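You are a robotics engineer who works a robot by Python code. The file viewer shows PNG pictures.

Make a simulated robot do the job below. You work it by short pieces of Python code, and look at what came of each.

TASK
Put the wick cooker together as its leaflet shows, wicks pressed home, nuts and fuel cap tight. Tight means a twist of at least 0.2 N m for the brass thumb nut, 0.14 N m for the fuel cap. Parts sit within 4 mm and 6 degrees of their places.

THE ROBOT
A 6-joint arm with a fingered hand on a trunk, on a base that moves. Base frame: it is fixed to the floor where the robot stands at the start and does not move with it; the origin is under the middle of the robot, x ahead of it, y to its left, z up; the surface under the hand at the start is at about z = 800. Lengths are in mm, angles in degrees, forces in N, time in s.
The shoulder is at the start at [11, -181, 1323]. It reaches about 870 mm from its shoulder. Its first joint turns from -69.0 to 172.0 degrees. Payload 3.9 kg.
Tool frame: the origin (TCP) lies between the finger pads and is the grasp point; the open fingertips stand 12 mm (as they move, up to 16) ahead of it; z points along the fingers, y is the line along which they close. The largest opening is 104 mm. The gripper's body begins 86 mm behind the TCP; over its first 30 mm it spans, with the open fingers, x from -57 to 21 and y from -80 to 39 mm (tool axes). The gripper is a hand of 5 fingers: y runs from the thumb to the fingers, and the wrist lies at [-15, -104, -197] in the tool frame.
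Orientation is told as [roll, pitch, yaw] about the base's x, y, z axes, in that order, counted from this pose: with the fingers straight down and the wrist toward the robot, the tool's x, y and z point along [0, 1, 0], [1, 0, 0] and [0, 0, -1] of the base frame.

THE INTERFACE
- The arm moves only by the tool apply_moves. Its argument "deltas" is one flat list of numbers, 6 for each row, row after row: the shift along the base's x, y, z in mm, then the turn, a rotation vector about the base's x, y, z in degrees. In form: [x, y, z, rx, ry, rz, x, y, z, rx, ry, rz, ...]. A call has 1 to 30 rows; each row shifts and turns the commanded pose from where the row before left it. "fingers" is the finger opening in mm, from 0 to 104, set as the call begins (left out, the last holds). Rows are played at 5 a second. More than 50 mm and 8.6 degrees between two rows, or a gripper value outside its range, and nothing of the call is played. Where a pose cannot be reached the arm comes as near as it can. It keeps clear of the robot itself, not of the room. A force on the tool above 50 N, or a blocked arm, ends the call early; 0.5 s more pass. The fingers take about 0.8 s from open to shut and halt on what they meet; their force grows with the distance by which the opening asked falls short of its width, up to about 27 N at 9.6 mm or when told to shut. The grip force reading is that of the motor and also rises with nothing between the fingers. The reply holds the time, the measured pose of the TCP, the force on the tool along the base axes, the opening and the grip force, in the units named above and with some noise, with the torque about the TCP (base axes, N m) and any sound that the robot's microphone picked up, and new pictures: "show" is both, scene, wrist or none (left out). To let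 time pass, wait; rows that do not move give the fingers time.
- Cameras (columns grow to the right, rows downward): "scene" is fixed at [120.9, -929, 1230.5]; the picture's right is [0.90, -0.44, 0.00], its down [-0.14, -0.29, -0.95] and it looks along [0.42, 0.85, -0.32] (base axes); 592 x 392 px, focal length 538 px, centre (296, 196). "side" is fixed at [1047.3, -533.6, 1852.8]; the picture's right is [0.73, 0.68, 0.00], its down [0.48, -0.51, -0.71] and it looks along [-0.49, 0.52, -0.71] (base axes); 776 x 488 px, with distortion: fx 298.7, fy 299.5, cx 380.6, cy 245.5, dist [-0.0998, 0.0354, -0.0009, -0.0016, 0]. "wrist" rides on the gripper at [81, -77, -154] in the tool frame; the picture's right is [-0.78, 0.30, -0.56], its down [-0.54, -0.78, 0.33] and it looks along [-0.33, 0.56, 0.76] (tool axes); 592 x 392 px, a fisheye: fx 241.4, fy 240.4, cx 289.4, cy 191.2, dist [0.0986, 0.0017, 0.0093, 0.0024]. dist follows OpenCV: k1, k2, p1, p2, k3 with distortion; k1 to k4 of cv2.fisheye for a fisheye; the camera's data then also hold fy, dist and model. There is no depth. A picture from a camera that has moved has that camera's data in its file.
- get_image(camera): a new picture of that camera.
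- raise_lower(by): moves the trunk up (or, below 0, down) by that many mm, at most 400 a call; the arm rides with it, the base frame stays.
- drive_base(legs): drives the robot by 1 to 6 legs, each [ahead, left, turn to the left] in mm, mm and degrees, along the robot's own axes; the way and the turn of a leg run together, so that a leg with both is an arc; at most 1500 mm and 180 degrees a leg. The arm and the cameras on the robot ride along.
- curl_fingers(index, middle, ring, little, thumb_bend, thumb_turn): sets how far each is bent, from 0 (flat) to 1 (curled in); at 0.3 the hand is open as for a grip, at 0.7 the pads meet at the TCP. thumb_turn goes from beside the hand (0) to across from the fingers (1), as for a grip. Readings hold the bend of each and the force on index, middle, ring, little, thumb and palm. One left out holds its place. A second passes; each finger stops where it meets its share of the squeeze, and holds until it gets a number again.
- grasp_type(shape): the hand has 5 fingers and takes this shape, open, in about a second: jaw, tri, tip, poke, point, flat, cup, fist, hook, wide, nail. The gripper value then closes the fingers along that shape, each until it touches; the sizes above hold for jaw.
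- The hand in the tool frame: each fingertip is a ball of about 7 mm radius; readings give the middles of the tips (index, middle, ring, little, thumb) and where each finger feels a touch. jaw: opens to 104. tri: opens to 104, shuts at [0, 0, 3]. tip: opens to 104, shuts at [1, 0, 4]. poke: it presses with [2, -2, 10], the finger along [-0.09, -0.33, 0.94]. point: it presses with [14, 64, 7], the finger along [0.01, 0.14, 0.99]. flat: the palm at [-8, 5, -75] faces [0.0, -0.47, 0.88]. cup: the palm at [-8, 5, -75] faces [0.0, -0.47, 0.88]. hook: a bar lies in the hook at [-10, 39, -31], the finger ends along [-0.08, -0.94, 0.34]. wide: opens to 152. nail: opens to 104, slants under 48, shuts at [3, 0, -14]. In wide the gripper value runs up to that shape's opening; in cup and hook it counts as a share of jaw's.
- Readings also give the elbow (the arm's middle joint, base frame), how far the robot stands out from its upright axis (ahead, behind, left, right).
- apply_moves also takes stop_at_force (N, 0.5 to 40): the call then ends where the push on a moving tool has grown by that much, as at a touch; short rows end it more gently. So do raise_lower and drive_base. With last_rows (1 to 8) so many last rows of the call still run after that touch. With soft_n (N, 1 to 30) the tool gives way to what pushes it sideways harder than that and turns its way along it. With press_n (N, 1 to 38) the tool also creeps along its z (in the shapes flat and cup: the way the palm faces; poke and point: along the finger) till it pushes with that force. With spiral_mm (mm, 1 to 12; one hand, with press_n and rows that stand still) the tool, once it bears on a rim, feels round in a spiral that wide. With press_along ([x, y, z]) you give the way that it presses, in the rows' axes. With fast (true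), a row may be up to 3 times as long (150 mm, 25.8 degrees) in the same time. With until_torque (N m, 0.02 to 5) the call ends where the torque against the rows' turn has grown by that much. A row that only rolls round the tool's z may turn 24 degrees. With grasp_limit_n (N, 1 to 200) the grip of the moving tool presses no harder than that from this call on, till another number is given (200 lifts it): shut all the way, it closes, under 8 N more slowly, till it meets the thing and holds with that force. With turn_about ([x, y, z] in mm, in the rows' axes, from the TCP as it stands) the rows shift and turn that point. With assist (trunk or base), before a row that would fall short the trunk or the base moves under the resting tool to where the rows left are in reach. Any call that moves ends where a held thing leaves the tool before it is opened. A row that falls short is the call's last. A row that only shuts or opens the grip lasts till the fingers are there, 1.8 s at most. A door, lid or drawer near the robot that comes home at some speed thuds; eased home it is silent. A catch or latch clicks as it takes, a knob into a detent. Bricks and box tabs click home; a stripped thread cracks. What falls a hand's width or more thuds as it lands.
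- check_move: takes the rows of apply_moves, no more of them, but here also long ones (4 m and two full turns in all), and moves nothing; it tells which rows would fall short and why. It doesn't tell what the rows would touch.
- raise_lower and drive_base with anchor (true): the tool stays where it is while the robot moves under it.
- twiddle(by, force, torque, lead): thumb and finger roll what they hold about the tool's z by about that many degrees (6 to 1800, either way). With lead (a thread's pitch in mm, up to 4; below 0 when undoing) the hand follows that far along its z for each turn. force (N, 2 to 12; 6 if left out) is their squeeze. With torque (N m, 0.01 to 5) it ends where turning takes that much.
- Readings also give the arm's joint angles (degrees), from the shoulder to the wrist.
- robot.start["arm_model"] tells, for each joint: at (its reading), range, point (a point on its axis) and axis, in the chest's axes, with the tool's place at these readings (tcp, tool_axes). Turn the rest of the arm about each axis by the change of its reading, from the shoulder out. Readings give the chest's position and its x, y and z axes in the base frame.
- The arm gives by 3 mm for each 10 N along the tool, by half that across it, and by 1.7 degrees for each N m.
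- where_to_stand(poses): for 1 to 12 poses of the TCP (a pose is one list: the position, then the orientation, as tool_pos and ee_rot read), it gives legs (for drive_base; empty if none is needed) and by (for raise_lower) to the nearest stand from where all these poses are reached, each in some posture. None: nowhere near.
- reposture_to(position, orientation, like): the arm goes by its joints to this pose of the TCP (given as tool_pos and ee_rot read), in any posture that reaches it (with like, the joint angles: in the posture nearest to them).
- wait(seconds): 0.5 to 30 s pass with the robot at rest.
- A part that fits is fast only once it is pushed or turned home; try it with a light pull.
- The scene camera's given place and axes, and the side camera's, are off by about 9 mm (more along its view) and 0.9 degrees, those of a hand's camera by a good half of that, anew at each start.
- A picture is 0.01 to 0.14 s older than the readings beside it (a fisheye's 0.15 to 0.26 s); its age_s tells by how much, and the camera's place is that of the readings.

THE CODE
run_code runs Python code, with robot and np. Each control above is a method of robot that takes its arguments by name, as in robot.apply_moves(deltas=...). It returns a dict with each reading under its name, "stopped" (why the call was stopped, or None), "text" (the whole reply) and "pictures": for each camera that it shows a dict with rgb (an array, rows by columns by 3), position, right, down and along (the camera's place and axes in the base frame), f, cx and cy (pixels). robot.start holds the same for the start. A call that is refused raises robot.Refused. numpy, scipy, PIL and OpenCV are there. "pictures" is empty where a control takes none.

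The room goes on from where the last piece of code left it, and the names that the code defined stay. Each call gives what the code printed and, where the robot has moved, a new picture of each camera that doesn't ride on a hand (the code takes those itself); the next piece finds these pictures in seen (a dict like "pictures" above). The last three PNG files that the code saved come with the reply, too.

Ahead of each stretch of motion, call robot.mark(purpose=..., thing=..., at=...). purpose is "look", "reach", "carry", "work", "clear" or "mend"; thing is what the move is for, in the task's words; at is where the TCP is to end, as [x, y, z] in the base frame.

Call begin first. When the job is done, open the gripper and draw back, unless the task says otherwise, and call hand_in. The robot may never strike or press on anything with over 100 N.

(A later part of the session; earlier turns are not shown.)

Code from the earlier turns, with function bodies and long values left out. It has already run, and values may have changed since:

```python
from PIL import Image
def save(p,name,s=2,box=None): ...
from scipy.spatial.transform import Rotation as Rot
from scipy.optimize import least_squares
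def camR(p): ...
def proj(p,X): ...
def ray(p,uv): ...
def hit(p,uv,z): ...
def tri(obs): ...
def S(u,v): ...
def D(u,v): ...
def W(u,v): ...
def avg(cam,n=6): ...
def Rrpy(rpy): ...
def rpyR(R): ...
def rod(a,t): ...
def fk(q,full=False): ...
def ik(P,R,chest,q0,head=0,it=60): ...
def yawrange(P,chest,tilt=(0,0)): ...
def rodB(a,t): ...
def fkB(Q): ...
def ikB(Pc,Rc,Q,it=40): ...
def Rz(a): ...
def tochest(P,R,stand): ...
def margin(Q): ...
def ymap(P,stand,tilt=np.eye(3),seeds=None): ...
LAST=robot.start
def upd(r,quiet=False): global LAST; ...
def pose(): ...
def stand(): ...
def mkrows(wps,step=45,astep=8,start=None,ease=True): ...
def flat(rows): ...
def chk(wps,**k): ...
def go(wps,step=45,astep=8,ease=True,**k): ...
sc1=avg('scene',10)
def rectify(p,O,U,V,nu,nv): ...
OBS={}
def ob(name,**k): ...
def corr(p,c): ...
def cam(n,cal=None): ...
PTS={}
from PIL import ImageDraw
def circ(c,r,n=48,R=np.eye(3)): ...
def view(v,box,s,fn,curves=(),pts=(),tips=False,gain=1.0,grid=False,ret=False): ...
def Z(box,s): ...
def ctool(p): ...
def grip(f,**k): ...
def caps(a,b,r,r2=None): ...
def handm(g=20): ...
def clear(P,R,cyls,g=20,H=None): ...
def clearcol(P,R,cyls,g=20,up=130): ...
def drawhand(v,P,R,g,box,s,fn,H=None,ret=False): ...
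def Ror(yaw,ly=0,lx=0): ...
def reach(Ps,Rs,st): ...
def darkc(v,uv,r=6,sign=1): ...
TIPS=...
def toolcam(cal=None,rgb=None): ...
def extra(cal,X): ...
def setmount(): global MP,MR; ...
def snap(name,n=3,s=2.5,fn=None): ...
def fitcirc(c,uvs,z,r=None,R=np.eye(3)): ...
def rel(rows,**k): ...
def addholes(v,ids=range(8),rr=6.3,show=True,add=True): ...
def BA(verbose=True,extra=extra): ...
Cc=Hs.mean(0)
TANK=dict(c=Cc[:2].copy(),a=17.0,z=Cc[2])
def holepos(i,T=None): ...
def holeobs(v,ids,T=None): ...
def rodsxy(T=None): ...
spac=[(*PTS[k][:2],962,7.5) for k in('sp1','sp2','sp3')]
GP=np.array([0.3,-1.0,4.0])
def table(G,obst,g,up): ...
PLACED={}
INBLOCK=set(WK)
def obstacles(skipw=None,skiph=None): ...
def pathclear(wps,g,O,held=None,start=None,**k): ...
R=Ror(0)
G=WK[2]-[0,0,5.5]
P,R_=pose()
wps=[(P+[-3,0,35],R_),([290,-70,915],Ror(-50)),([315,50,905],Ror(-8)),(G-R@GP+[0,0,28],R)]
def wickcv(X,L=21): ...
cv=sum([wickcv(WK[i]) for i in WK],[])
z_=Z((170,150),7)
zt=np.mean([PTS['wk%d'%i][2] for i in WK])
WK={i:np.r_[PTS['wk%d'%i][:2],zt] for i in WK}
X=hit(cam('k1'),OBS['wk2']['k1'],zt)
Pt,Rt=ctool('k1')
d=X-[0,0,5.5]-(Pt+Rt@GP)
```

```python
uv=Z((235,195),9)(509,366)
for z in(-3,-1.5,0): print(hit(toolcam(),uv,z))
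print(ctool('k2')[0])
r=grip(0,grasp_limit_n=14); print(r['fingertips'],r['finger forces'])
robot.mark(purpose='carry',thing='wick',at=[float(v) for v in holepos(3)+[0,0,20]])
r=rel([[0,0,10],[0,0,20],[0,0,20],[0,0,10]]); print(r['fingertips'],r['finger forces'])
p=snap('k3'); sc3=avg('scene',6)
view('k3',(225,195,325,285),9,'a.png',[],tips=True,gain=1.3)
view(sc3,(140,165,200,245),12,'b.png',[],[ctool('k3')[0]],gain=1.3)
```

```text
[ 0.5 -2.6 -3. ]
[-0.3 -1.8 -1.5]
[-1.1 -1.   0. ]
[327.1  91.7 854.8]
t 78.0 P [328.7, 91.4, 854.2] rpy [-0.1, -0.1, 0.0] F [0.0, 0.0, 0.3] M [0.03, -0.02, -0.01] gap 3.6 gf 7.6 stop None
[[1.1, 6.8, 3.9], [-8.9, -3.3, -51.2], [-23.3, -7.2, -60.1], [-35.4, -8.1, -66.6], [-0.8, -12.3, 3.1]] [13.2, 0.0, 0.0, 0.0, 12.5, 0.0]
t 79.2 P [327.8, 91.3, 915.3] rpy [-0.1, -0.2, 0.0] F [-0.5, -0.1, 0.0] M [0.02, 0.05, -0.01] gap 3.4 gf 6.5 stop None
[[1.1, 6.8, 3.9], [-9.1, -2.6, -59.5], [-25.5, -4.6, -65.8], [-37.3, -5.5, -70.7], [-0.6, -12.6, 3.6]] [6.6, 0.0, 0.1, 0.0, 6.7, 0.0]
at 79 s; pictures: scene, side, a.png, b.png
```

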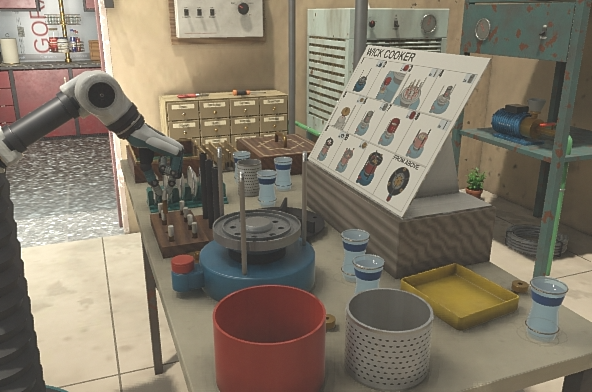

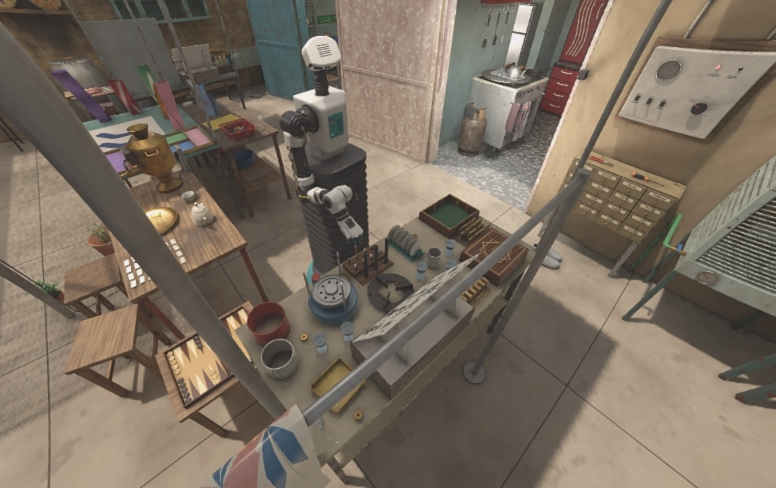

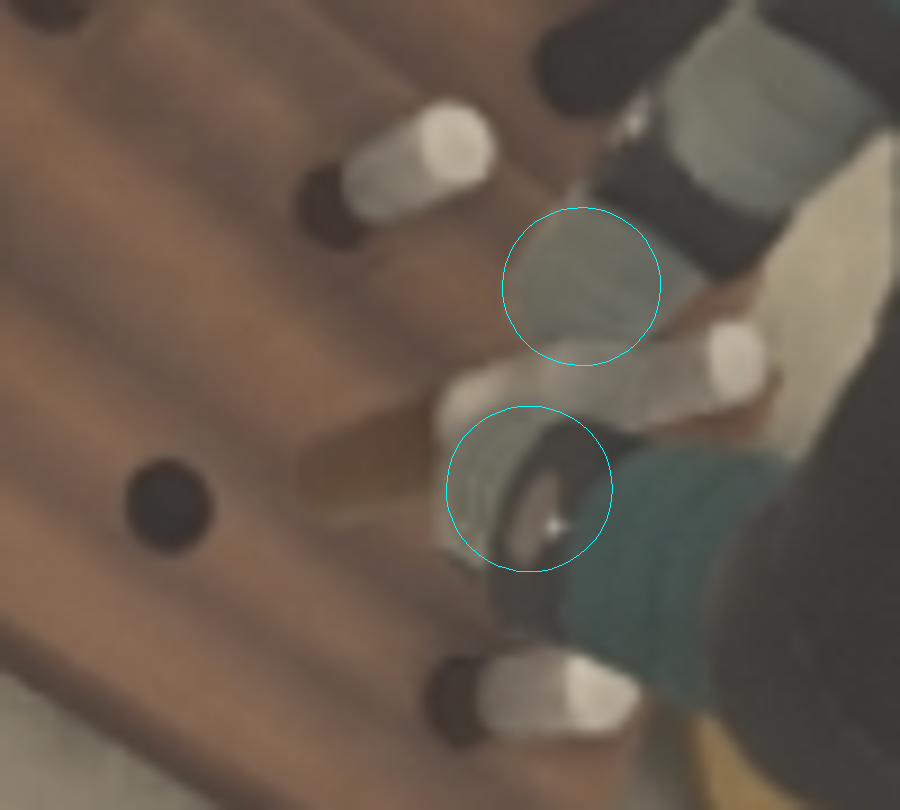

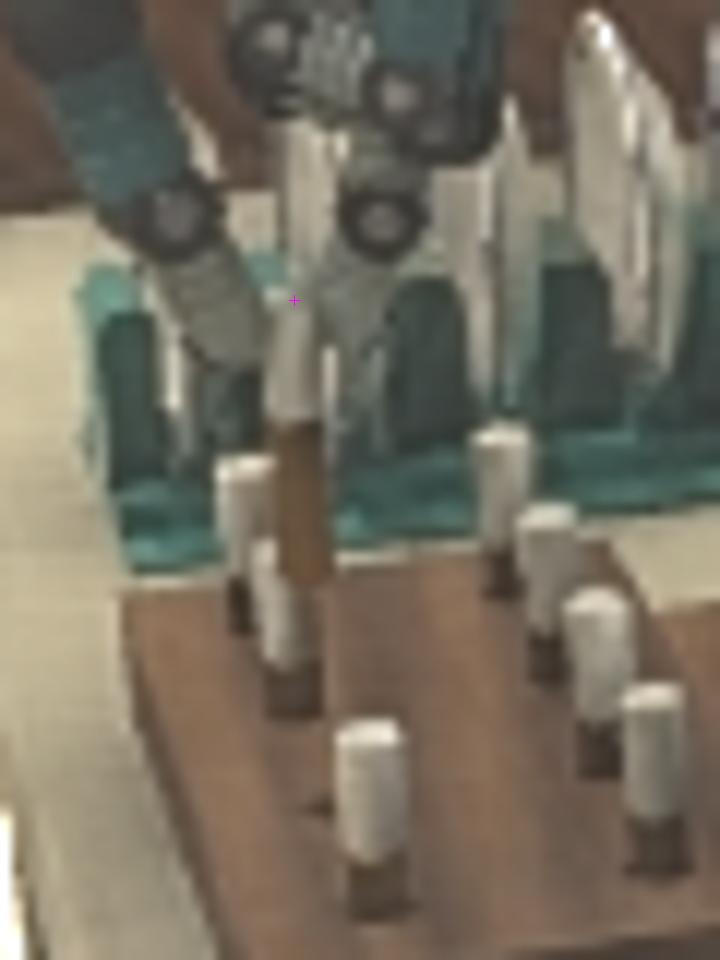

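```python
INBLOCK.discard(2)
uv=Z((225,195),9)(333,474)
for z in(46.5,48.5): print(hit(toolcam(),uv,z))
X,e=tri([(cam('k3'),uv),(cam(sc3),Z((140,165),12)(307,580))]); Pt,Rt=ctool('k3'); print(Rt.T@(X-Pt),e)
GP=np.array([0.2,-2.4,3.8])
def heldw(R): 
    d=R.T@np.array([0,0,-1.]); return caps(GP,GP+40*d,5)
tb=hit(toolcam(),uv,47.5); R=Ror(0); P=holepos(3)-R@tb+[0,0,8]; print(P)
wps=[([315,20,962],R),([322,-95,968],R),(P+[-15,0,5],R),(P,R)]
c_,m_=pathclear(wps,10,obstacles(),held=heldw(R))
if c_>4 and m_>3:
    go(wps); p=snap('k4'); sc3=avg('scene',6); Pt,Rt=ctool('k4')
    B=Pt+Rt@tb; cv=[circ(B,5),circ(B+[0,0,30],5)]+[circ(holepos(i),6) for i in range(8)]
    view('k4',(205,165,335,295),8,'a.png',cv,tips=True,gain=1.3)
    view(sc3,(205,175,285,245),13,'b.png',cv,gain=1.3)
```

```text
[-1.1 -3.8 46.5]
[-1.9 -3.1 48.5]
[-1.9 -2.7 48.2] [array([ 0.3, -0.4]), array([-0.2,  0.1])]
[ 393.7 -116.2  957.1]
min clearance 2 at [ 393.7 -116.2  957.1] | profile [31 28 34 46 41 31 29 28 26 26 34 24 11  8  5] | reach margin 20
at 79 s; pictures: none, as the robot has not moved
```

```python
tb=np.array([-1.7,-3.0,48.0]); P=holepos(3)-R@tb+[0,0,8]; wps[-2:]=[(P+[-15,0,6],R),(P,R)]
go(wps); p=snap('k4'); sc3=avg('scene',6); Pt,Rt=ctool('k4'); print(Pt)
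B=Pt+Rt@tb; cv=[circ(B,5),circ(B+[0,0,30],5)]+[circ(holepos(i),6) for i in range(8)]
view('k4',(205,165,335,295),8,'a.png',cv,tips=True,gain=1.3)
view(sc3,(205,175,285,245),13,'b.png',cv,gain=1.3); save(p,'w.png',2.5)
```

```text
t 81.4 P [391.7, -115.9, 957.9] rpy [-0.2, 0.2, 0.0] F [0.1, -0.2, 0.1] M [-0.01, -0.01, 0.02] gap 3.4 gf 6.6 stop None
[ 392.6 -115.5  959.4]
at 81 s; pictures: scene, side, a.png, b.png, w.png
```

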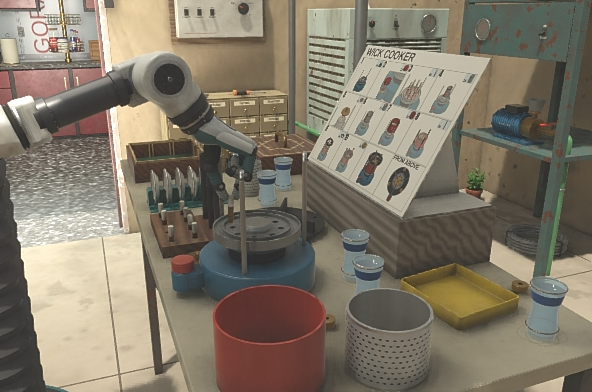

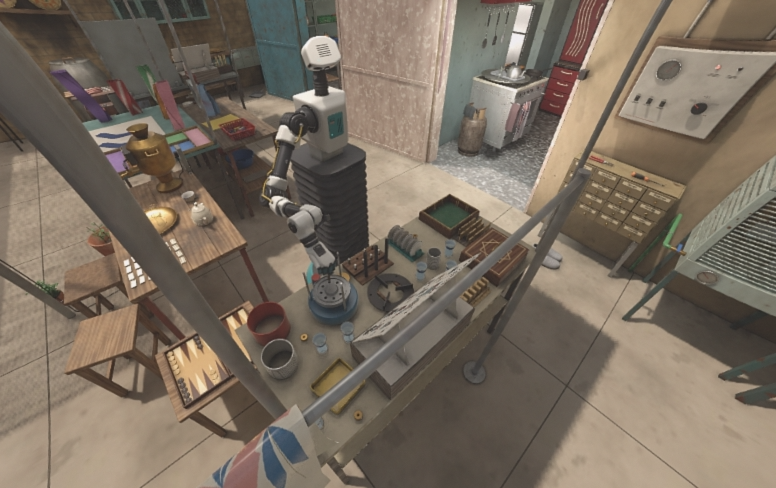

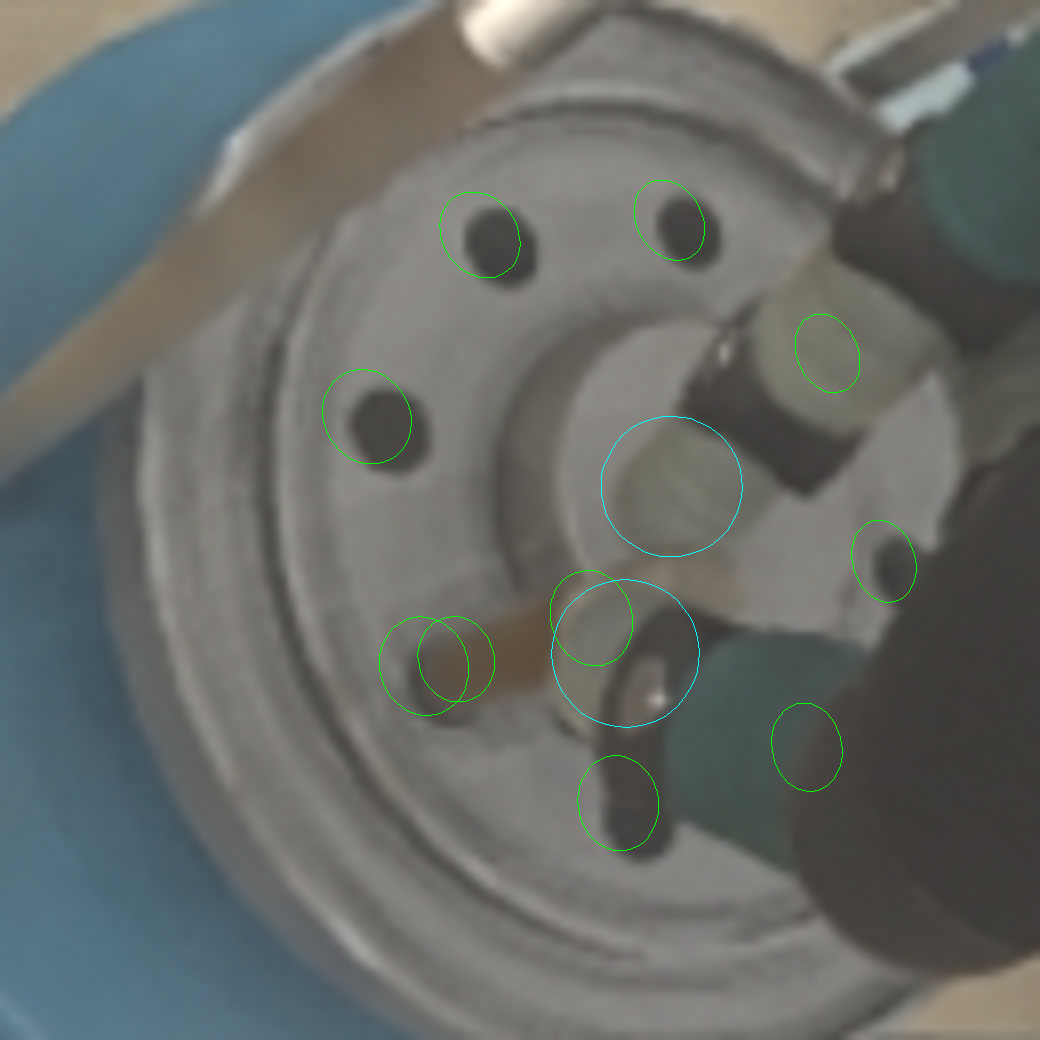

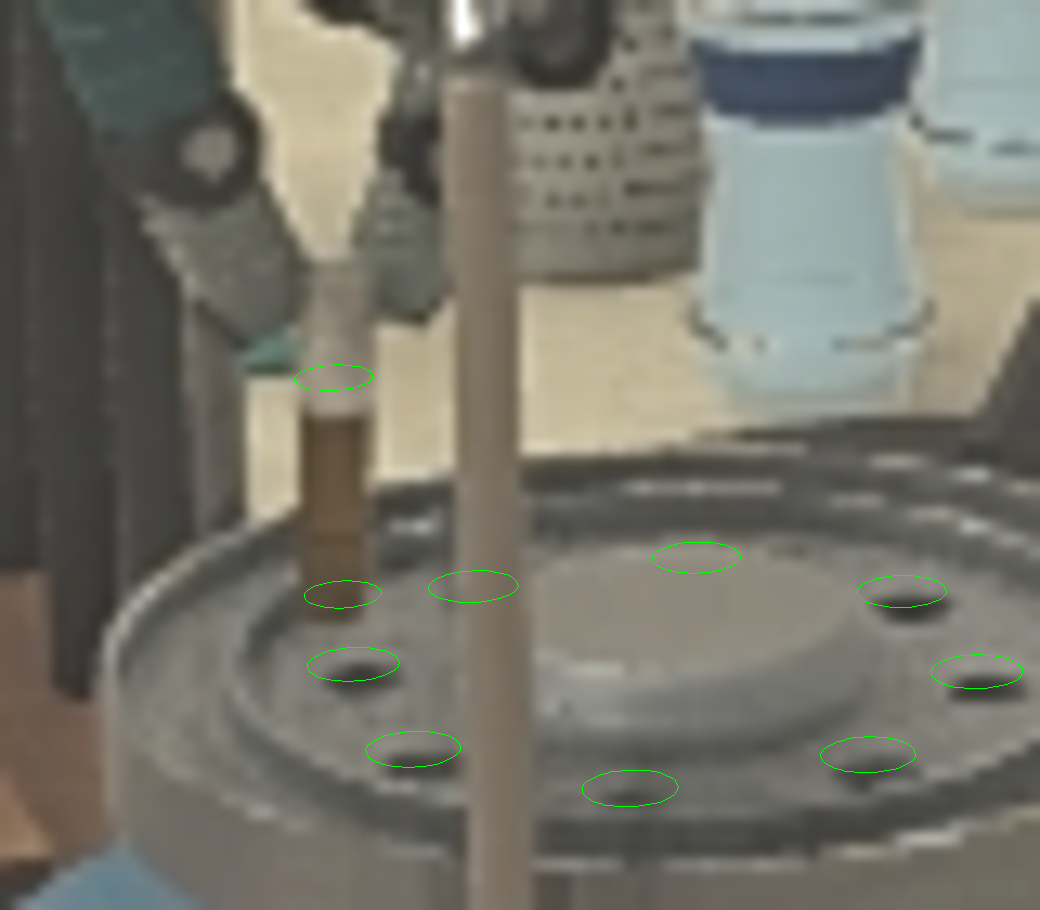

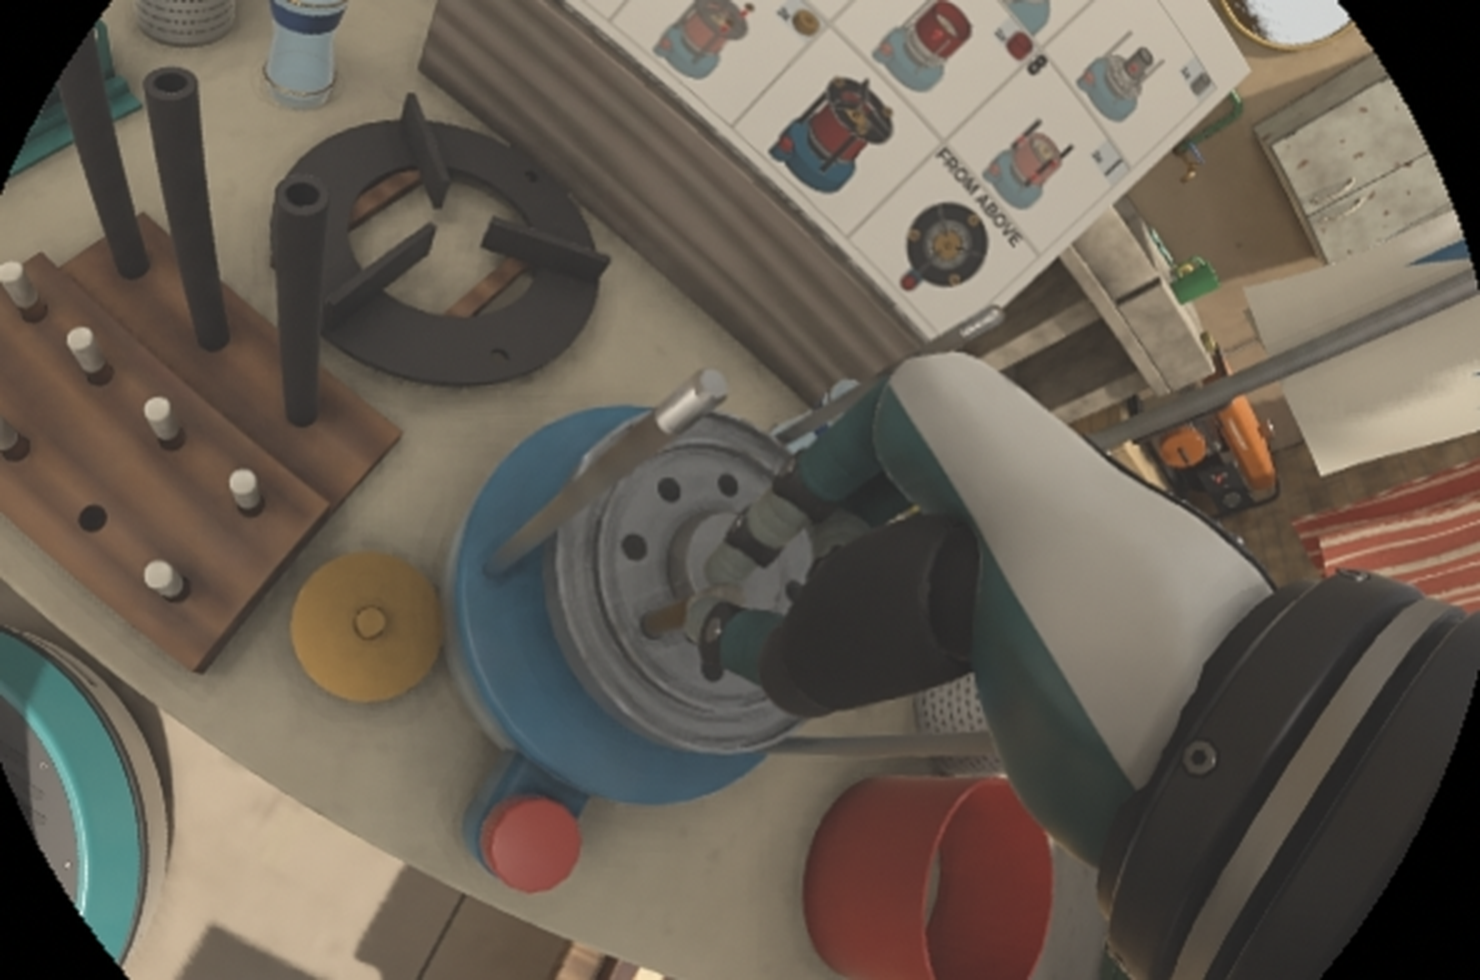

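```python
from scipy.spatial import ConvexHull
def sdf(poly,pts):
    eq=ConvexHull(poly).equations; return (pts@eq[:,:2].T+eq[:,2]).max(1)
def pix(c,uv,r):
    yy,xx=np.mgrid[int(uv[1]-r):int(uv[1]+r+2),int(uv[0]-r):int(uv[0]+r+2)]; m=(xx>=0)&(yy>=0)&(xx<c['rgb'].shape[1])&(yy<c['rgb'].shape[0])
    return np.c_[xx[m],yy[m]]
def soft(d,s=0.45): return 1/(1+np.exp(np.clip(d/s,-30,30)))
def fithole(c,X,r=5.5,o0=(0,0)):
    poly=proj(c,circ(X,r,24)); g=c['rgb'].astype(float).mean(2); o=np.array(o0,float)
    for it in range(2):
        pt=pix(c,poly.mean(0)+o,16); pt=pt[sdf(poly+o,pt)<2.0]; y=g[pt[:,1],pt[:,0]]
        s=least_squares(lambda x:x[2]+(x[3]-x[2])*soft(sdf(poly+x[:2],pt))-y,np.r_[o,np.percentile(y,85),y.min()]); o=s.x[:2]
    return o,np.sqrt(np.mean(s.fun**2))/(s.x[2]-s.x[3])
def holeoff(v,ids,o0=(0,0)):
    c=cam(v); out={}
    for i in ids: out[i]=fithole(c,holepos(i),o0=o0)
    print('  holes',{i:(tuple(float(a) for a in o.round(2)),round(float(q),2)) for i,(o,q) in out.items()}); return out
TANK['c']=Cc[:2].copy(); TANK['a']=16.3
for v,ids in(('k4',[0,1,2]),('w9',[3,4,5,6])): holeoff(v,ids,(0,0) if v=='k4' else (-3,0))
sA=avg('scene',12); holeoff(sA,[0,3,4,5,6,7]); holeoff(sc1,[0,3,4,5,6,7]); holeoff('sd',[0,2,3,4,5])
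def brownmap(c):
    a=c['rgb'].astype(float); return (a[...,0]-a[...,2])/(a.sum(2)+1)
im=np.clip(brownmap(cam('k4'))*1000+30,0,255).astype(np.uint8); save(np.dstack([im]*3),'a.png',14,(240,220,300,275))
im=np.clip(brownmap(cam(sA))*1000+30,0,255).astype(np.uint8); save(np.dstack([im]*3),'b.png',14,(210,190,260,240))
```

```text
holes {0: ((0.72, 0.81), 0.05), 1: ((0.72, 0.78), 0.06), 2: ((0.63, 0.78), 0.05)}
  holes {3: ((-2.39, 2.02), 0.09), 4: ((-1.92, 1.77), 0.07), 5: ((-1.74, 1.5), 0.08), 6: ((0.65, 0.55), 0.44)}
  holes {0: ((-0.02, 0.88), 0.12), 3: ((-0.08, 0.75), 0.12), 4: ((0.19, 0.86), 0.24), 5: ((0.27, 3.45), 0.45), 6: ((-0.6, 1.19), 0.66), 7: ((-0.16, 0.99), 0.13)}
  holes {0: ((-0.13, 0.95), 0.13), 3: ((-0.16, 1.14), 0.1), 4: ((0.69, 1.26), 0.3), 5: ((0.56, 3.46), 0.39), 6: ((0.16, 1.4), 0.66), 7: ((-0.03, 0.99), 0.12)}
  holes {0: ((1.89, 0.2), 0.4), 2: ((-0.14, 0.41), 0.08), 3: ((-0.13, 0.4), 0.19), 4: ((-0.11, 0.76), 0.1), 5: ((-0.04, 0.72), 0.07)}
at 81 s; pictures: a.png, b.png
```

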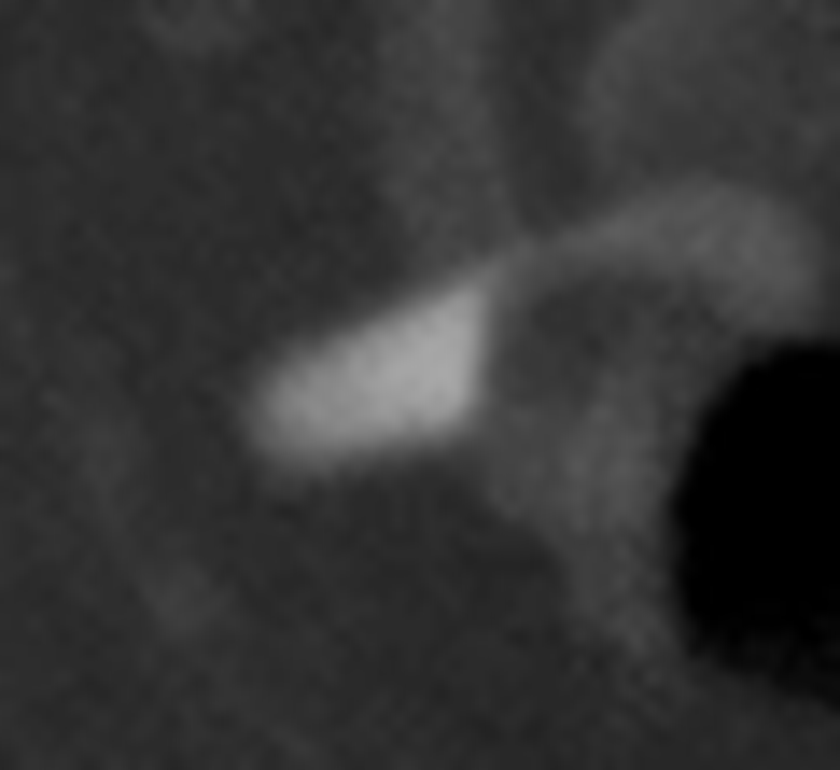

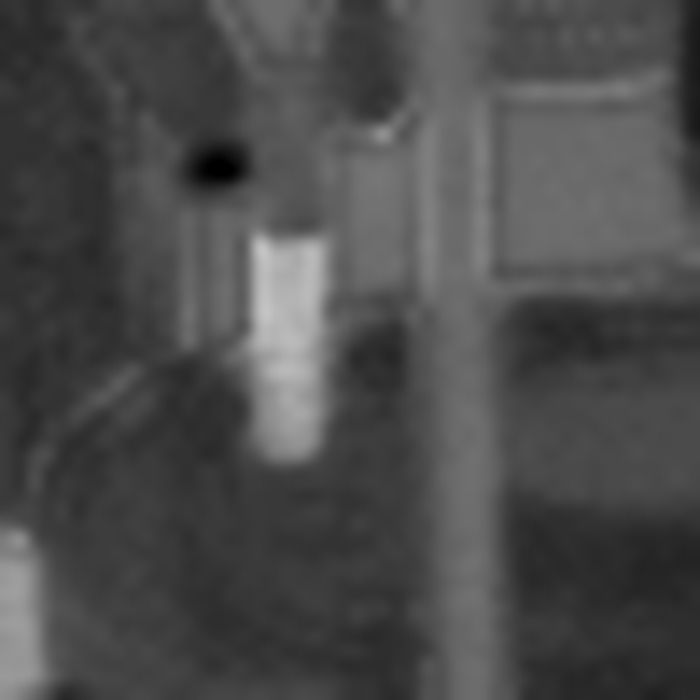

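```python
OSC=np.array([-0.08,0.87])
def fitwick(v,s,ow,B0,usesc=True,rs=4.5,fn='a.png',h=None):
    cw=cam(v); cs=cam(s); Pt,Rt=ctool(v); Gw=Pt+Rt@GP
    def poly(c,B,o,L=26):
        ax=(Gw-B)/np.linalg.norm(Gw-B); return proj(c,np.r_[circ(B,rs,20),circ(B+L*ax,rs,20)])+o
    data=[]
    for c,o,L in((cw,ow,13),(cs,OSC,14))[:2 if usesc else 1]:
        pl=poly(c,B0,o,L); pt=pix(c,pl.mean(0),20); m=sdf(pl,pt)<3.2
        e=proj(c,[B0,B0+(Gw-B0)/np.linalg.norm(Gw-B0)*L])+o; u=(e[1]-e[0]); m&=((pt-e[0])@u/(u@u)<1); pt=pt[m]
        data.append((c,o,pt,brownmap(c)[pt[:,1],pt[:,0]]))
    def f(x):
        r=[(x[3+2*k]+(x[4+2*k]-x[3+2*k])*soft(sdf(poly(c,x[:3],o),pt),0.6)-y)/0.012 for k,(c,o,pt,y) in enumerate(data)]
        return np.concatenate(r+[[(np.linalg.norm(Gw-x[:3])-44.3)/(1.0 if usesc else 0.1)]])
    x0=np.r_[B0,np.ravel([[np.percentile(d[3],15),np.percentile(d[3],90)] for d in data])]
    s_=least_squares(f,x0,loss='soft_l1'); B=s_.x[:3]
    ims=[]
    for c0,c,o,sz,hw in((v,cw,ow,12,28),(s,cs,OSC,16,21)):
        uv=proj(c,B)[0]; box=(int(uv[0]-hw),int(uv[1]-hw),int(uv[0]-hw)+2*hw,int(uv[1]-hw)+2*hw); im=view(c0,box,sz,None,gain=1.4,ret=True); d=ImageDraw.Draw(im)
        T=lambda q:[((a+.5-box[0])*sz-.5,(b+.5-box[1])*sz-.5) for a,b in q]
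        pl=poly(c,B,o); hv=ConvexHull(pl).vertices; d.line(T(pl[np.r_[hv,hv[0]]]),fill=(0,255,0))
        for i in range(8): d.line(T(proj(c,circ(holepos(i),5.5))+o),fill=(255,255,0) if i==h else (0,200,255))
        ims.append(np.array(im))
    Image.fromarray(np.hstack(ims)).save(fn)
    print('  wick end',B,'in tool',Rt.T@(B-Pt),'len',round(np.linalg.norm(Gw-B),1),'tilt',np.degrees((Gw-B)[:2]/44),'rms',np.sqrt(np.mean(s_.fun**2)).round(2))
    return B
ow=np.array([0.68,0.79]); Pt,Rt=ctool('k4')
B=fitwick('k4',sA,ow,Pt+Rt@tb,h=3); print(holepos(3)-B)
B1=fitwick('k4',sA,ow,B,h=3); print(holepos(3)-B1)
B2=fitwick('k4',sA,ow,B,usesc=False,h=3,fn='b.png'); print(holepos(3)-B2)
```

```text
wick end [ 388.4 -117.7  912.1] in tool [-2.2 -4.  47.3] len 43.5 tilt [2.3 3.1] rms 1.02
[  2.3  -2.5 -10.5]
  wick end [ 388.4 -117.7  912.2] in tool [-2.2 -4.  47.2] len 43.5 tilt [2.3 3.1] rms 1.04
[  2.3  -2.5 -10.6]
  wick end [ 389.  -118.2  911.4] in tool [-2.7 -3.4 48. ] len 44.3 tilt [1.6 3.7] rms 1.03
[ 1.7 -2.  -9.8]
at 81 s; pictures: a.png, b.png
```

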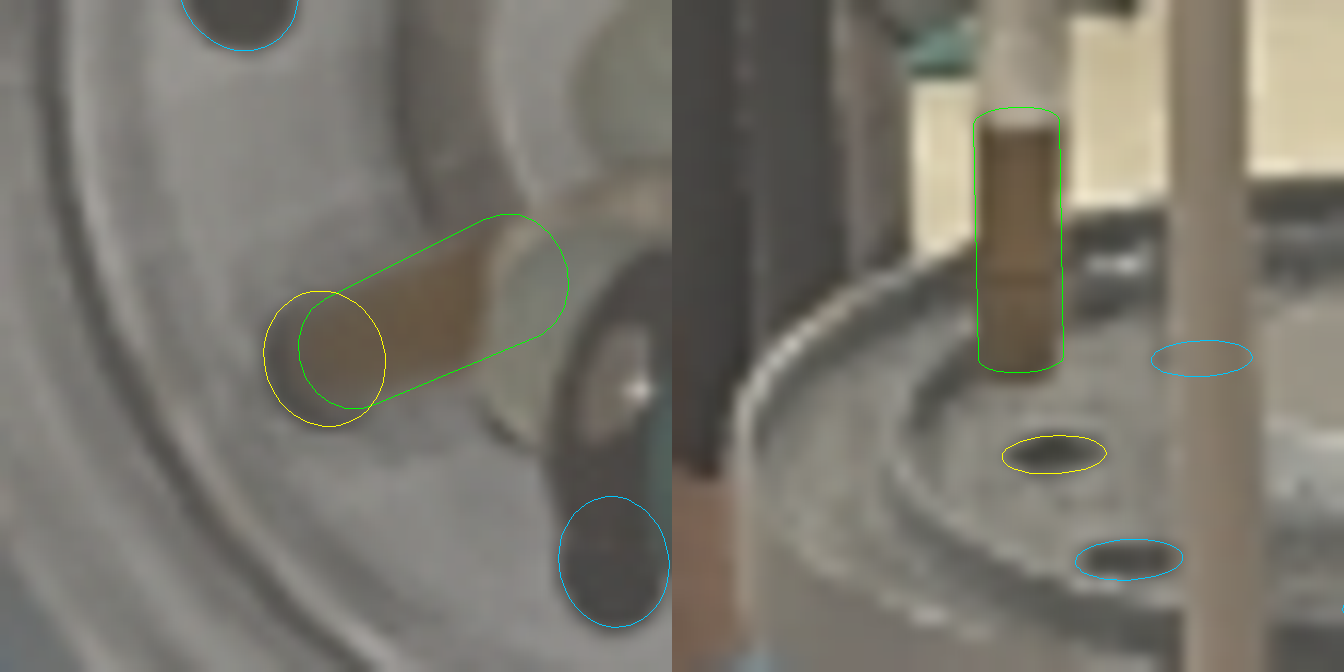

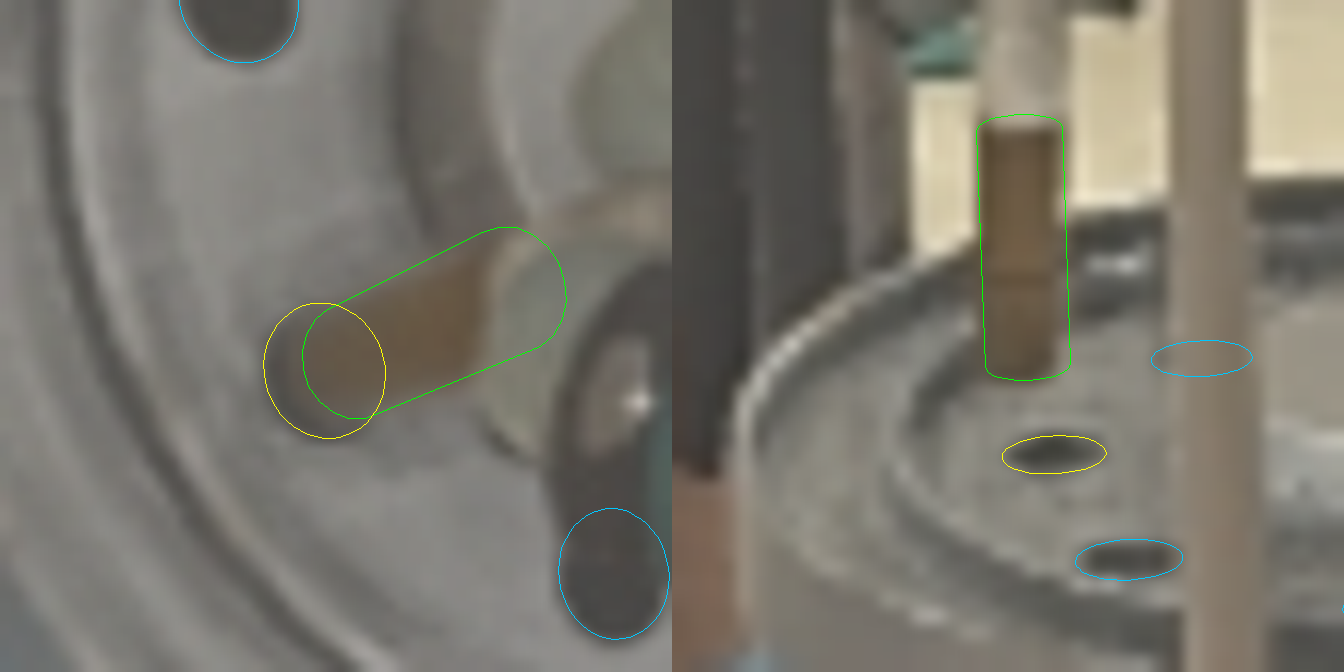

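```python
robot.mark(purpose='work',thing='wick',at=[float(v) for v in holepos(3)+[2,0,20]])
r=rel([[2.2,-2.4,-3],[0,0,-4],[0,0,-4]]+[[-0.1,-0.25,-4]]*7,stop_at_force=4); print(r['fingertips'],r['finger forces'])
p=snap('k5'); sA=avg('scene',6); print(ctool('k5')[0])
def look2(v,s,X,fn='a.png',hw=(35,28)):
    ims=[]
    for c0,h_,sz in((v,hw[0],700/(2*hw[0])),(s,hw[1],700/(2*hw[1]))):
        uv=proj(cam(c0),X)[0]; box=(int(uv[0]-h_),int(uv[1]-h_),int(uv[0]-h_)+2*h_,int(uv[1]-h_)+2*h_); ims.append(np.array(view(c0,box,sz,None,gain=1.4,ret=True))[:698,:698])
    Image.fromarray(np.hstack(ims)).save(fn)
look2('k5',sA,holepos(3)+[0,0,10])
```

```text
t 84.1 P [395.2, -117.8, 923.9] rpy [-0.1, 0.3, 0.0] F [-1.8, 1.9, -0.8] M [0.03, 0.02, 0.03] gap 4.5 gf 9.3 stop stopped in row 10: the force on the tool changed by as much as was asked; the commanded pose now lies on the row's line, as far along as the tool got
[[0.6, 6.2, 3.9], [-9.1, -2.6, -59.5], [-25.4, -4.1, -65.4], [-37.3, -5.5, -70.7], [1.2, -13.2, 3.3]] [8.9, 0.0, 0.0, 0.0, 9.3, 0.1]
[ 393.7 -117.9  923.1]
at 84 s; pictures: scene, side, a.png
```

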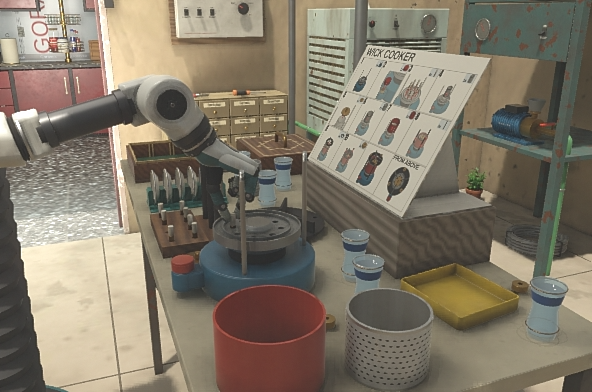

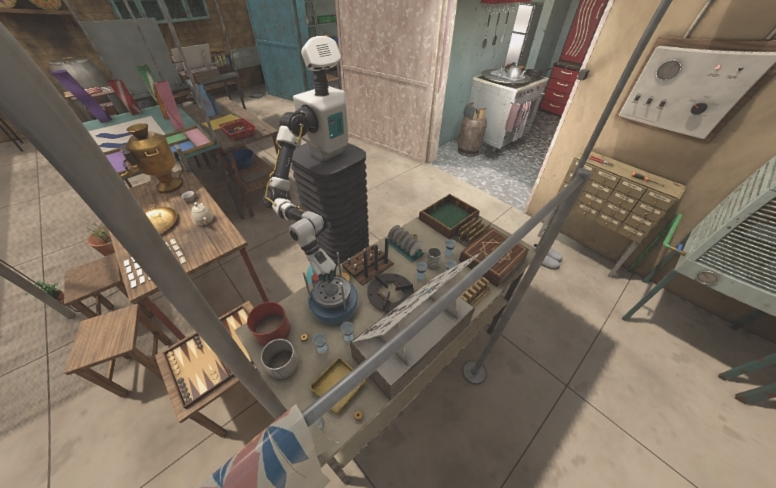

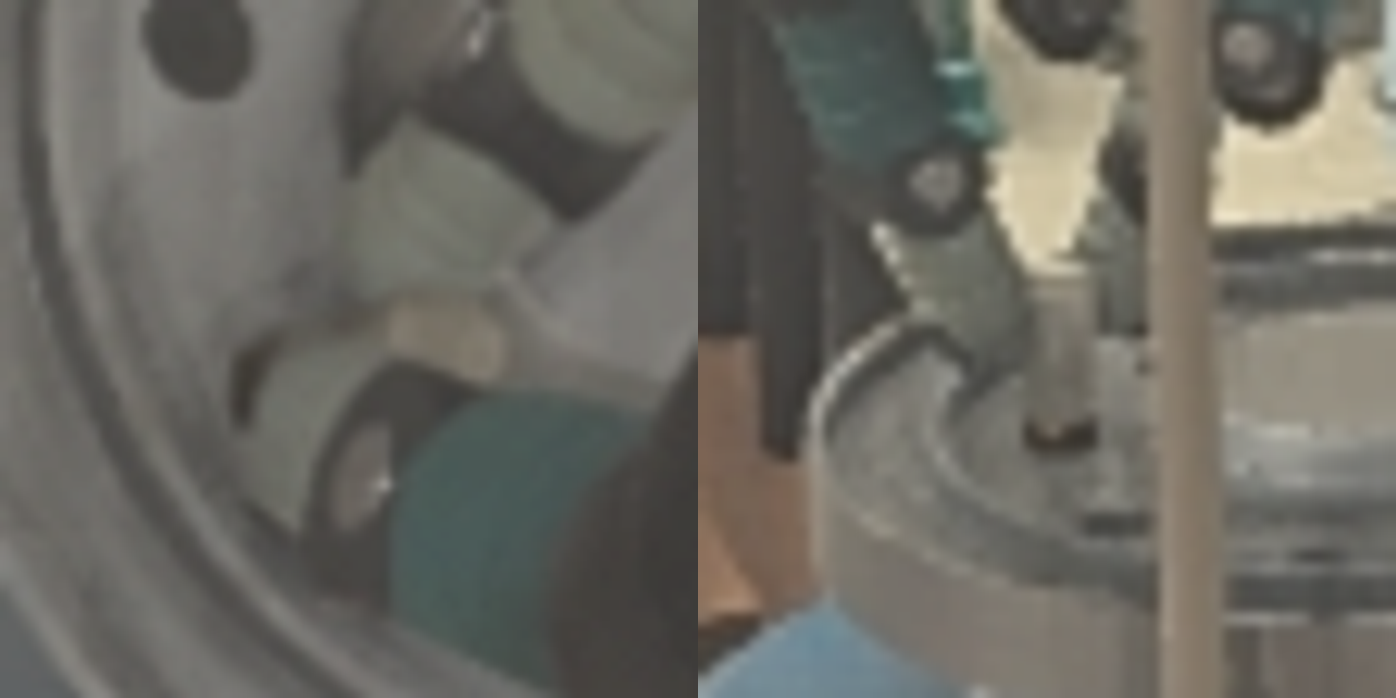

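```python
r=rel([[-0.8,0.8,-1.5]]+[[0,0,-1.5]]*6,stop_at_force=11); print(r['text'])
p=snap('k6'); sA=avg('scene',6); print(ctool('k6')[0]); look2('k6',sA,holepos(3)+[0,0,10])
```

```text
t 86.0 P [395.0, -116.8, 923.1] rpy [-0.1, -0.3, 0.0] F [-1.9, 3.5, 2.2] M [-0.01, 0.03, -0.01] gap 2.8 gf 14.1 stop stopped in row 7: the force on the tool changed by as much as was asked; the commanded pose now lies on the row's line, as far along as the tool got
clock: 86.0
tool_pos: [395.0, -116.8, 923.1]
ee_rot: [-0.1, -0.3, 0.0]
wrist_force: [-1.9, 3.5, 2.2]
moment: [-0.01, 0.03, -0.01]
finger_gap: 2.8
gripper_force: 14.1
shape: tip
bend: [0.7, 1.0, 1.0, 1.0, 0.66, 1.0]
finger forces: [12.1, 0.0, 0.0, 0.0, 12.1, 0.1]
fingertips: [[1.5, 5.0, 4.2], [-9.1, -2.6, -59.5], [-25.4, -4.1, -65.4], [-37.3, -5.5, -70.7], [1.1, -12.2, 2.9]]
touch: [[-1.7, 0.8, 4.1], -, -, -, [-1.7, -8.4, 3.4]]
joint angles: [11.6, 38.7, 0.0, 92.1, 38.2, -65.7, 1.0]
elbow: [-11.8, -54.1, 1076.0]
joints allow a turn about the tool's z of: [150.0, -80.0]
trunk travel left (down, up): [-425.0, 32.0]
robot x, y, heading: [-102.4, 332.7, -0.3]
stands out: [541.0, 287.0, 284.0, 512.0]
chest position: [-130.3, 331.2, 1321.5]
chest axes: [[1.0, -0.006, -0.0033], [0.006, 1.0, 0.0027], [0.0033, -0.0027, 1.0]]
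stopped in row 7: the force on the tool changed by as much as was asked; the commanded pose now lies on the row's line, as far along as the tool got
[ 394.4 -116.1  923.7]
at 86 s; pictures: scene, side, a.png
```

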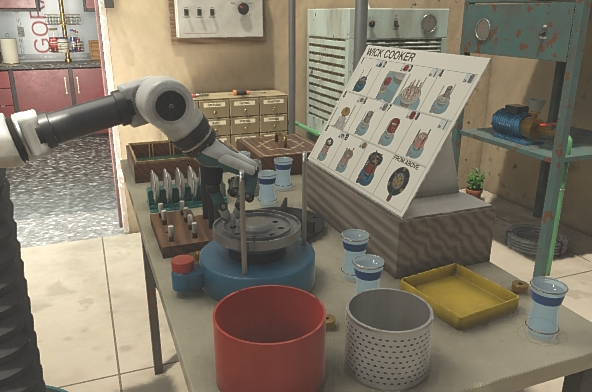

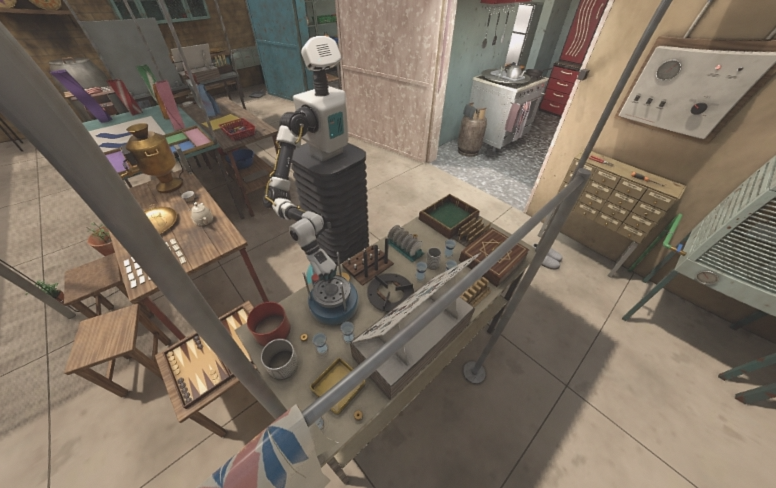

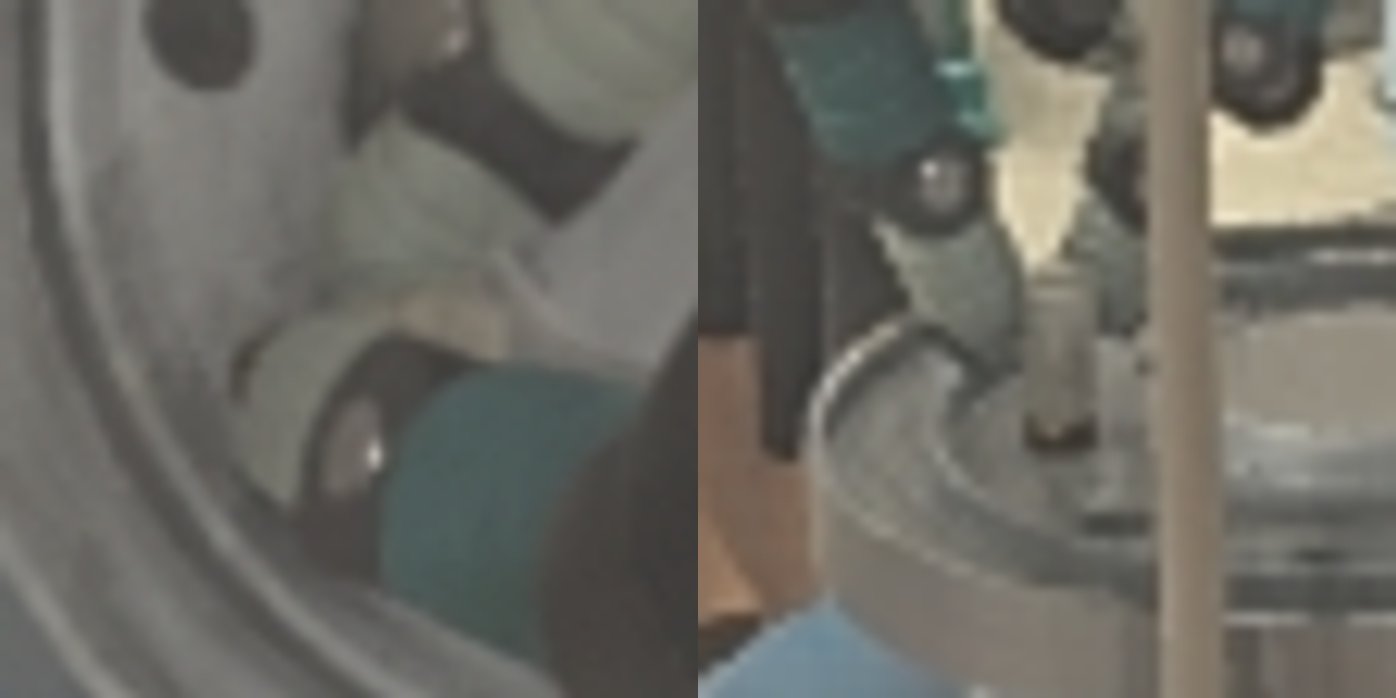

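```python
r=rel([[-0.8,-1.8,0],[-0.6,-1.5,0]]+[[0,0,0]]*10,press_n=16,grasp_limit_n=200); print(r['text'])
p=snap('k7'); sA=avg('scene',6); print(ctool('k7')[0]); look2('k7',sA,holepos(3)+[0,0,10])
```

```text
t 88.5 P [398.4, -119.2, 910.8] rpy [0.4, -0.8, 0.0] F [5.4, 5.8, 15.2] M [0.01, -0.02, -0.03] gap 0.1 gf 27.2 stop None
clock: 88.5
tool_pos: [398.4, -119.2, 910.8]
ee_rot: [0.4, -0.8, 0.0]
wrist_force: [5.4, 5.8, 15.2]
mean force: [5.5, 7.08, 10.55]
moment: [0.01, -0.02, -0.03]
finger_gap: 0.1
gripper_force: 27.2
shape: tip
bend: [0.71, 1.0, 1.0, 1.0, 0.7, 0.98]
finger forces: [0.0, 0.0, 0.1, 0.0, 0.1, 0.1]
fingertips: [[1.7, 1.1, 3.8], [-9.1, -2.6, -59.5], [-25.4, -4.1, -65.4], [-37.4, -5.2, -69.9], [7.0, -2.3, 0.3]]
joint angles: [11.9, 37.9, 0.0, 89.3, 38.7, -63.4, -1.0]
elbow: [-11.0, -50.4, 1070.3]
joints allow a turn about the tool's z of: [140.0, -70.0]
trunk travel left (down, up): [-425.0, 32.0]
robot x, y, heading: [-102.4, 332.7, -0.3]
stands out: [544.0, 287.0, 284.0, 514.0]
chest position: [-130.7, 333.4, 1322.2]
chest axes: [[1.0, -0.0061, -0.0035], [0.0061, 1.0, 0.001], [0.0035, -0.0011, 1.0]]
[ 398.3 -118.6  910.6]
at 89 s; pictures: scene, side, a.png
```

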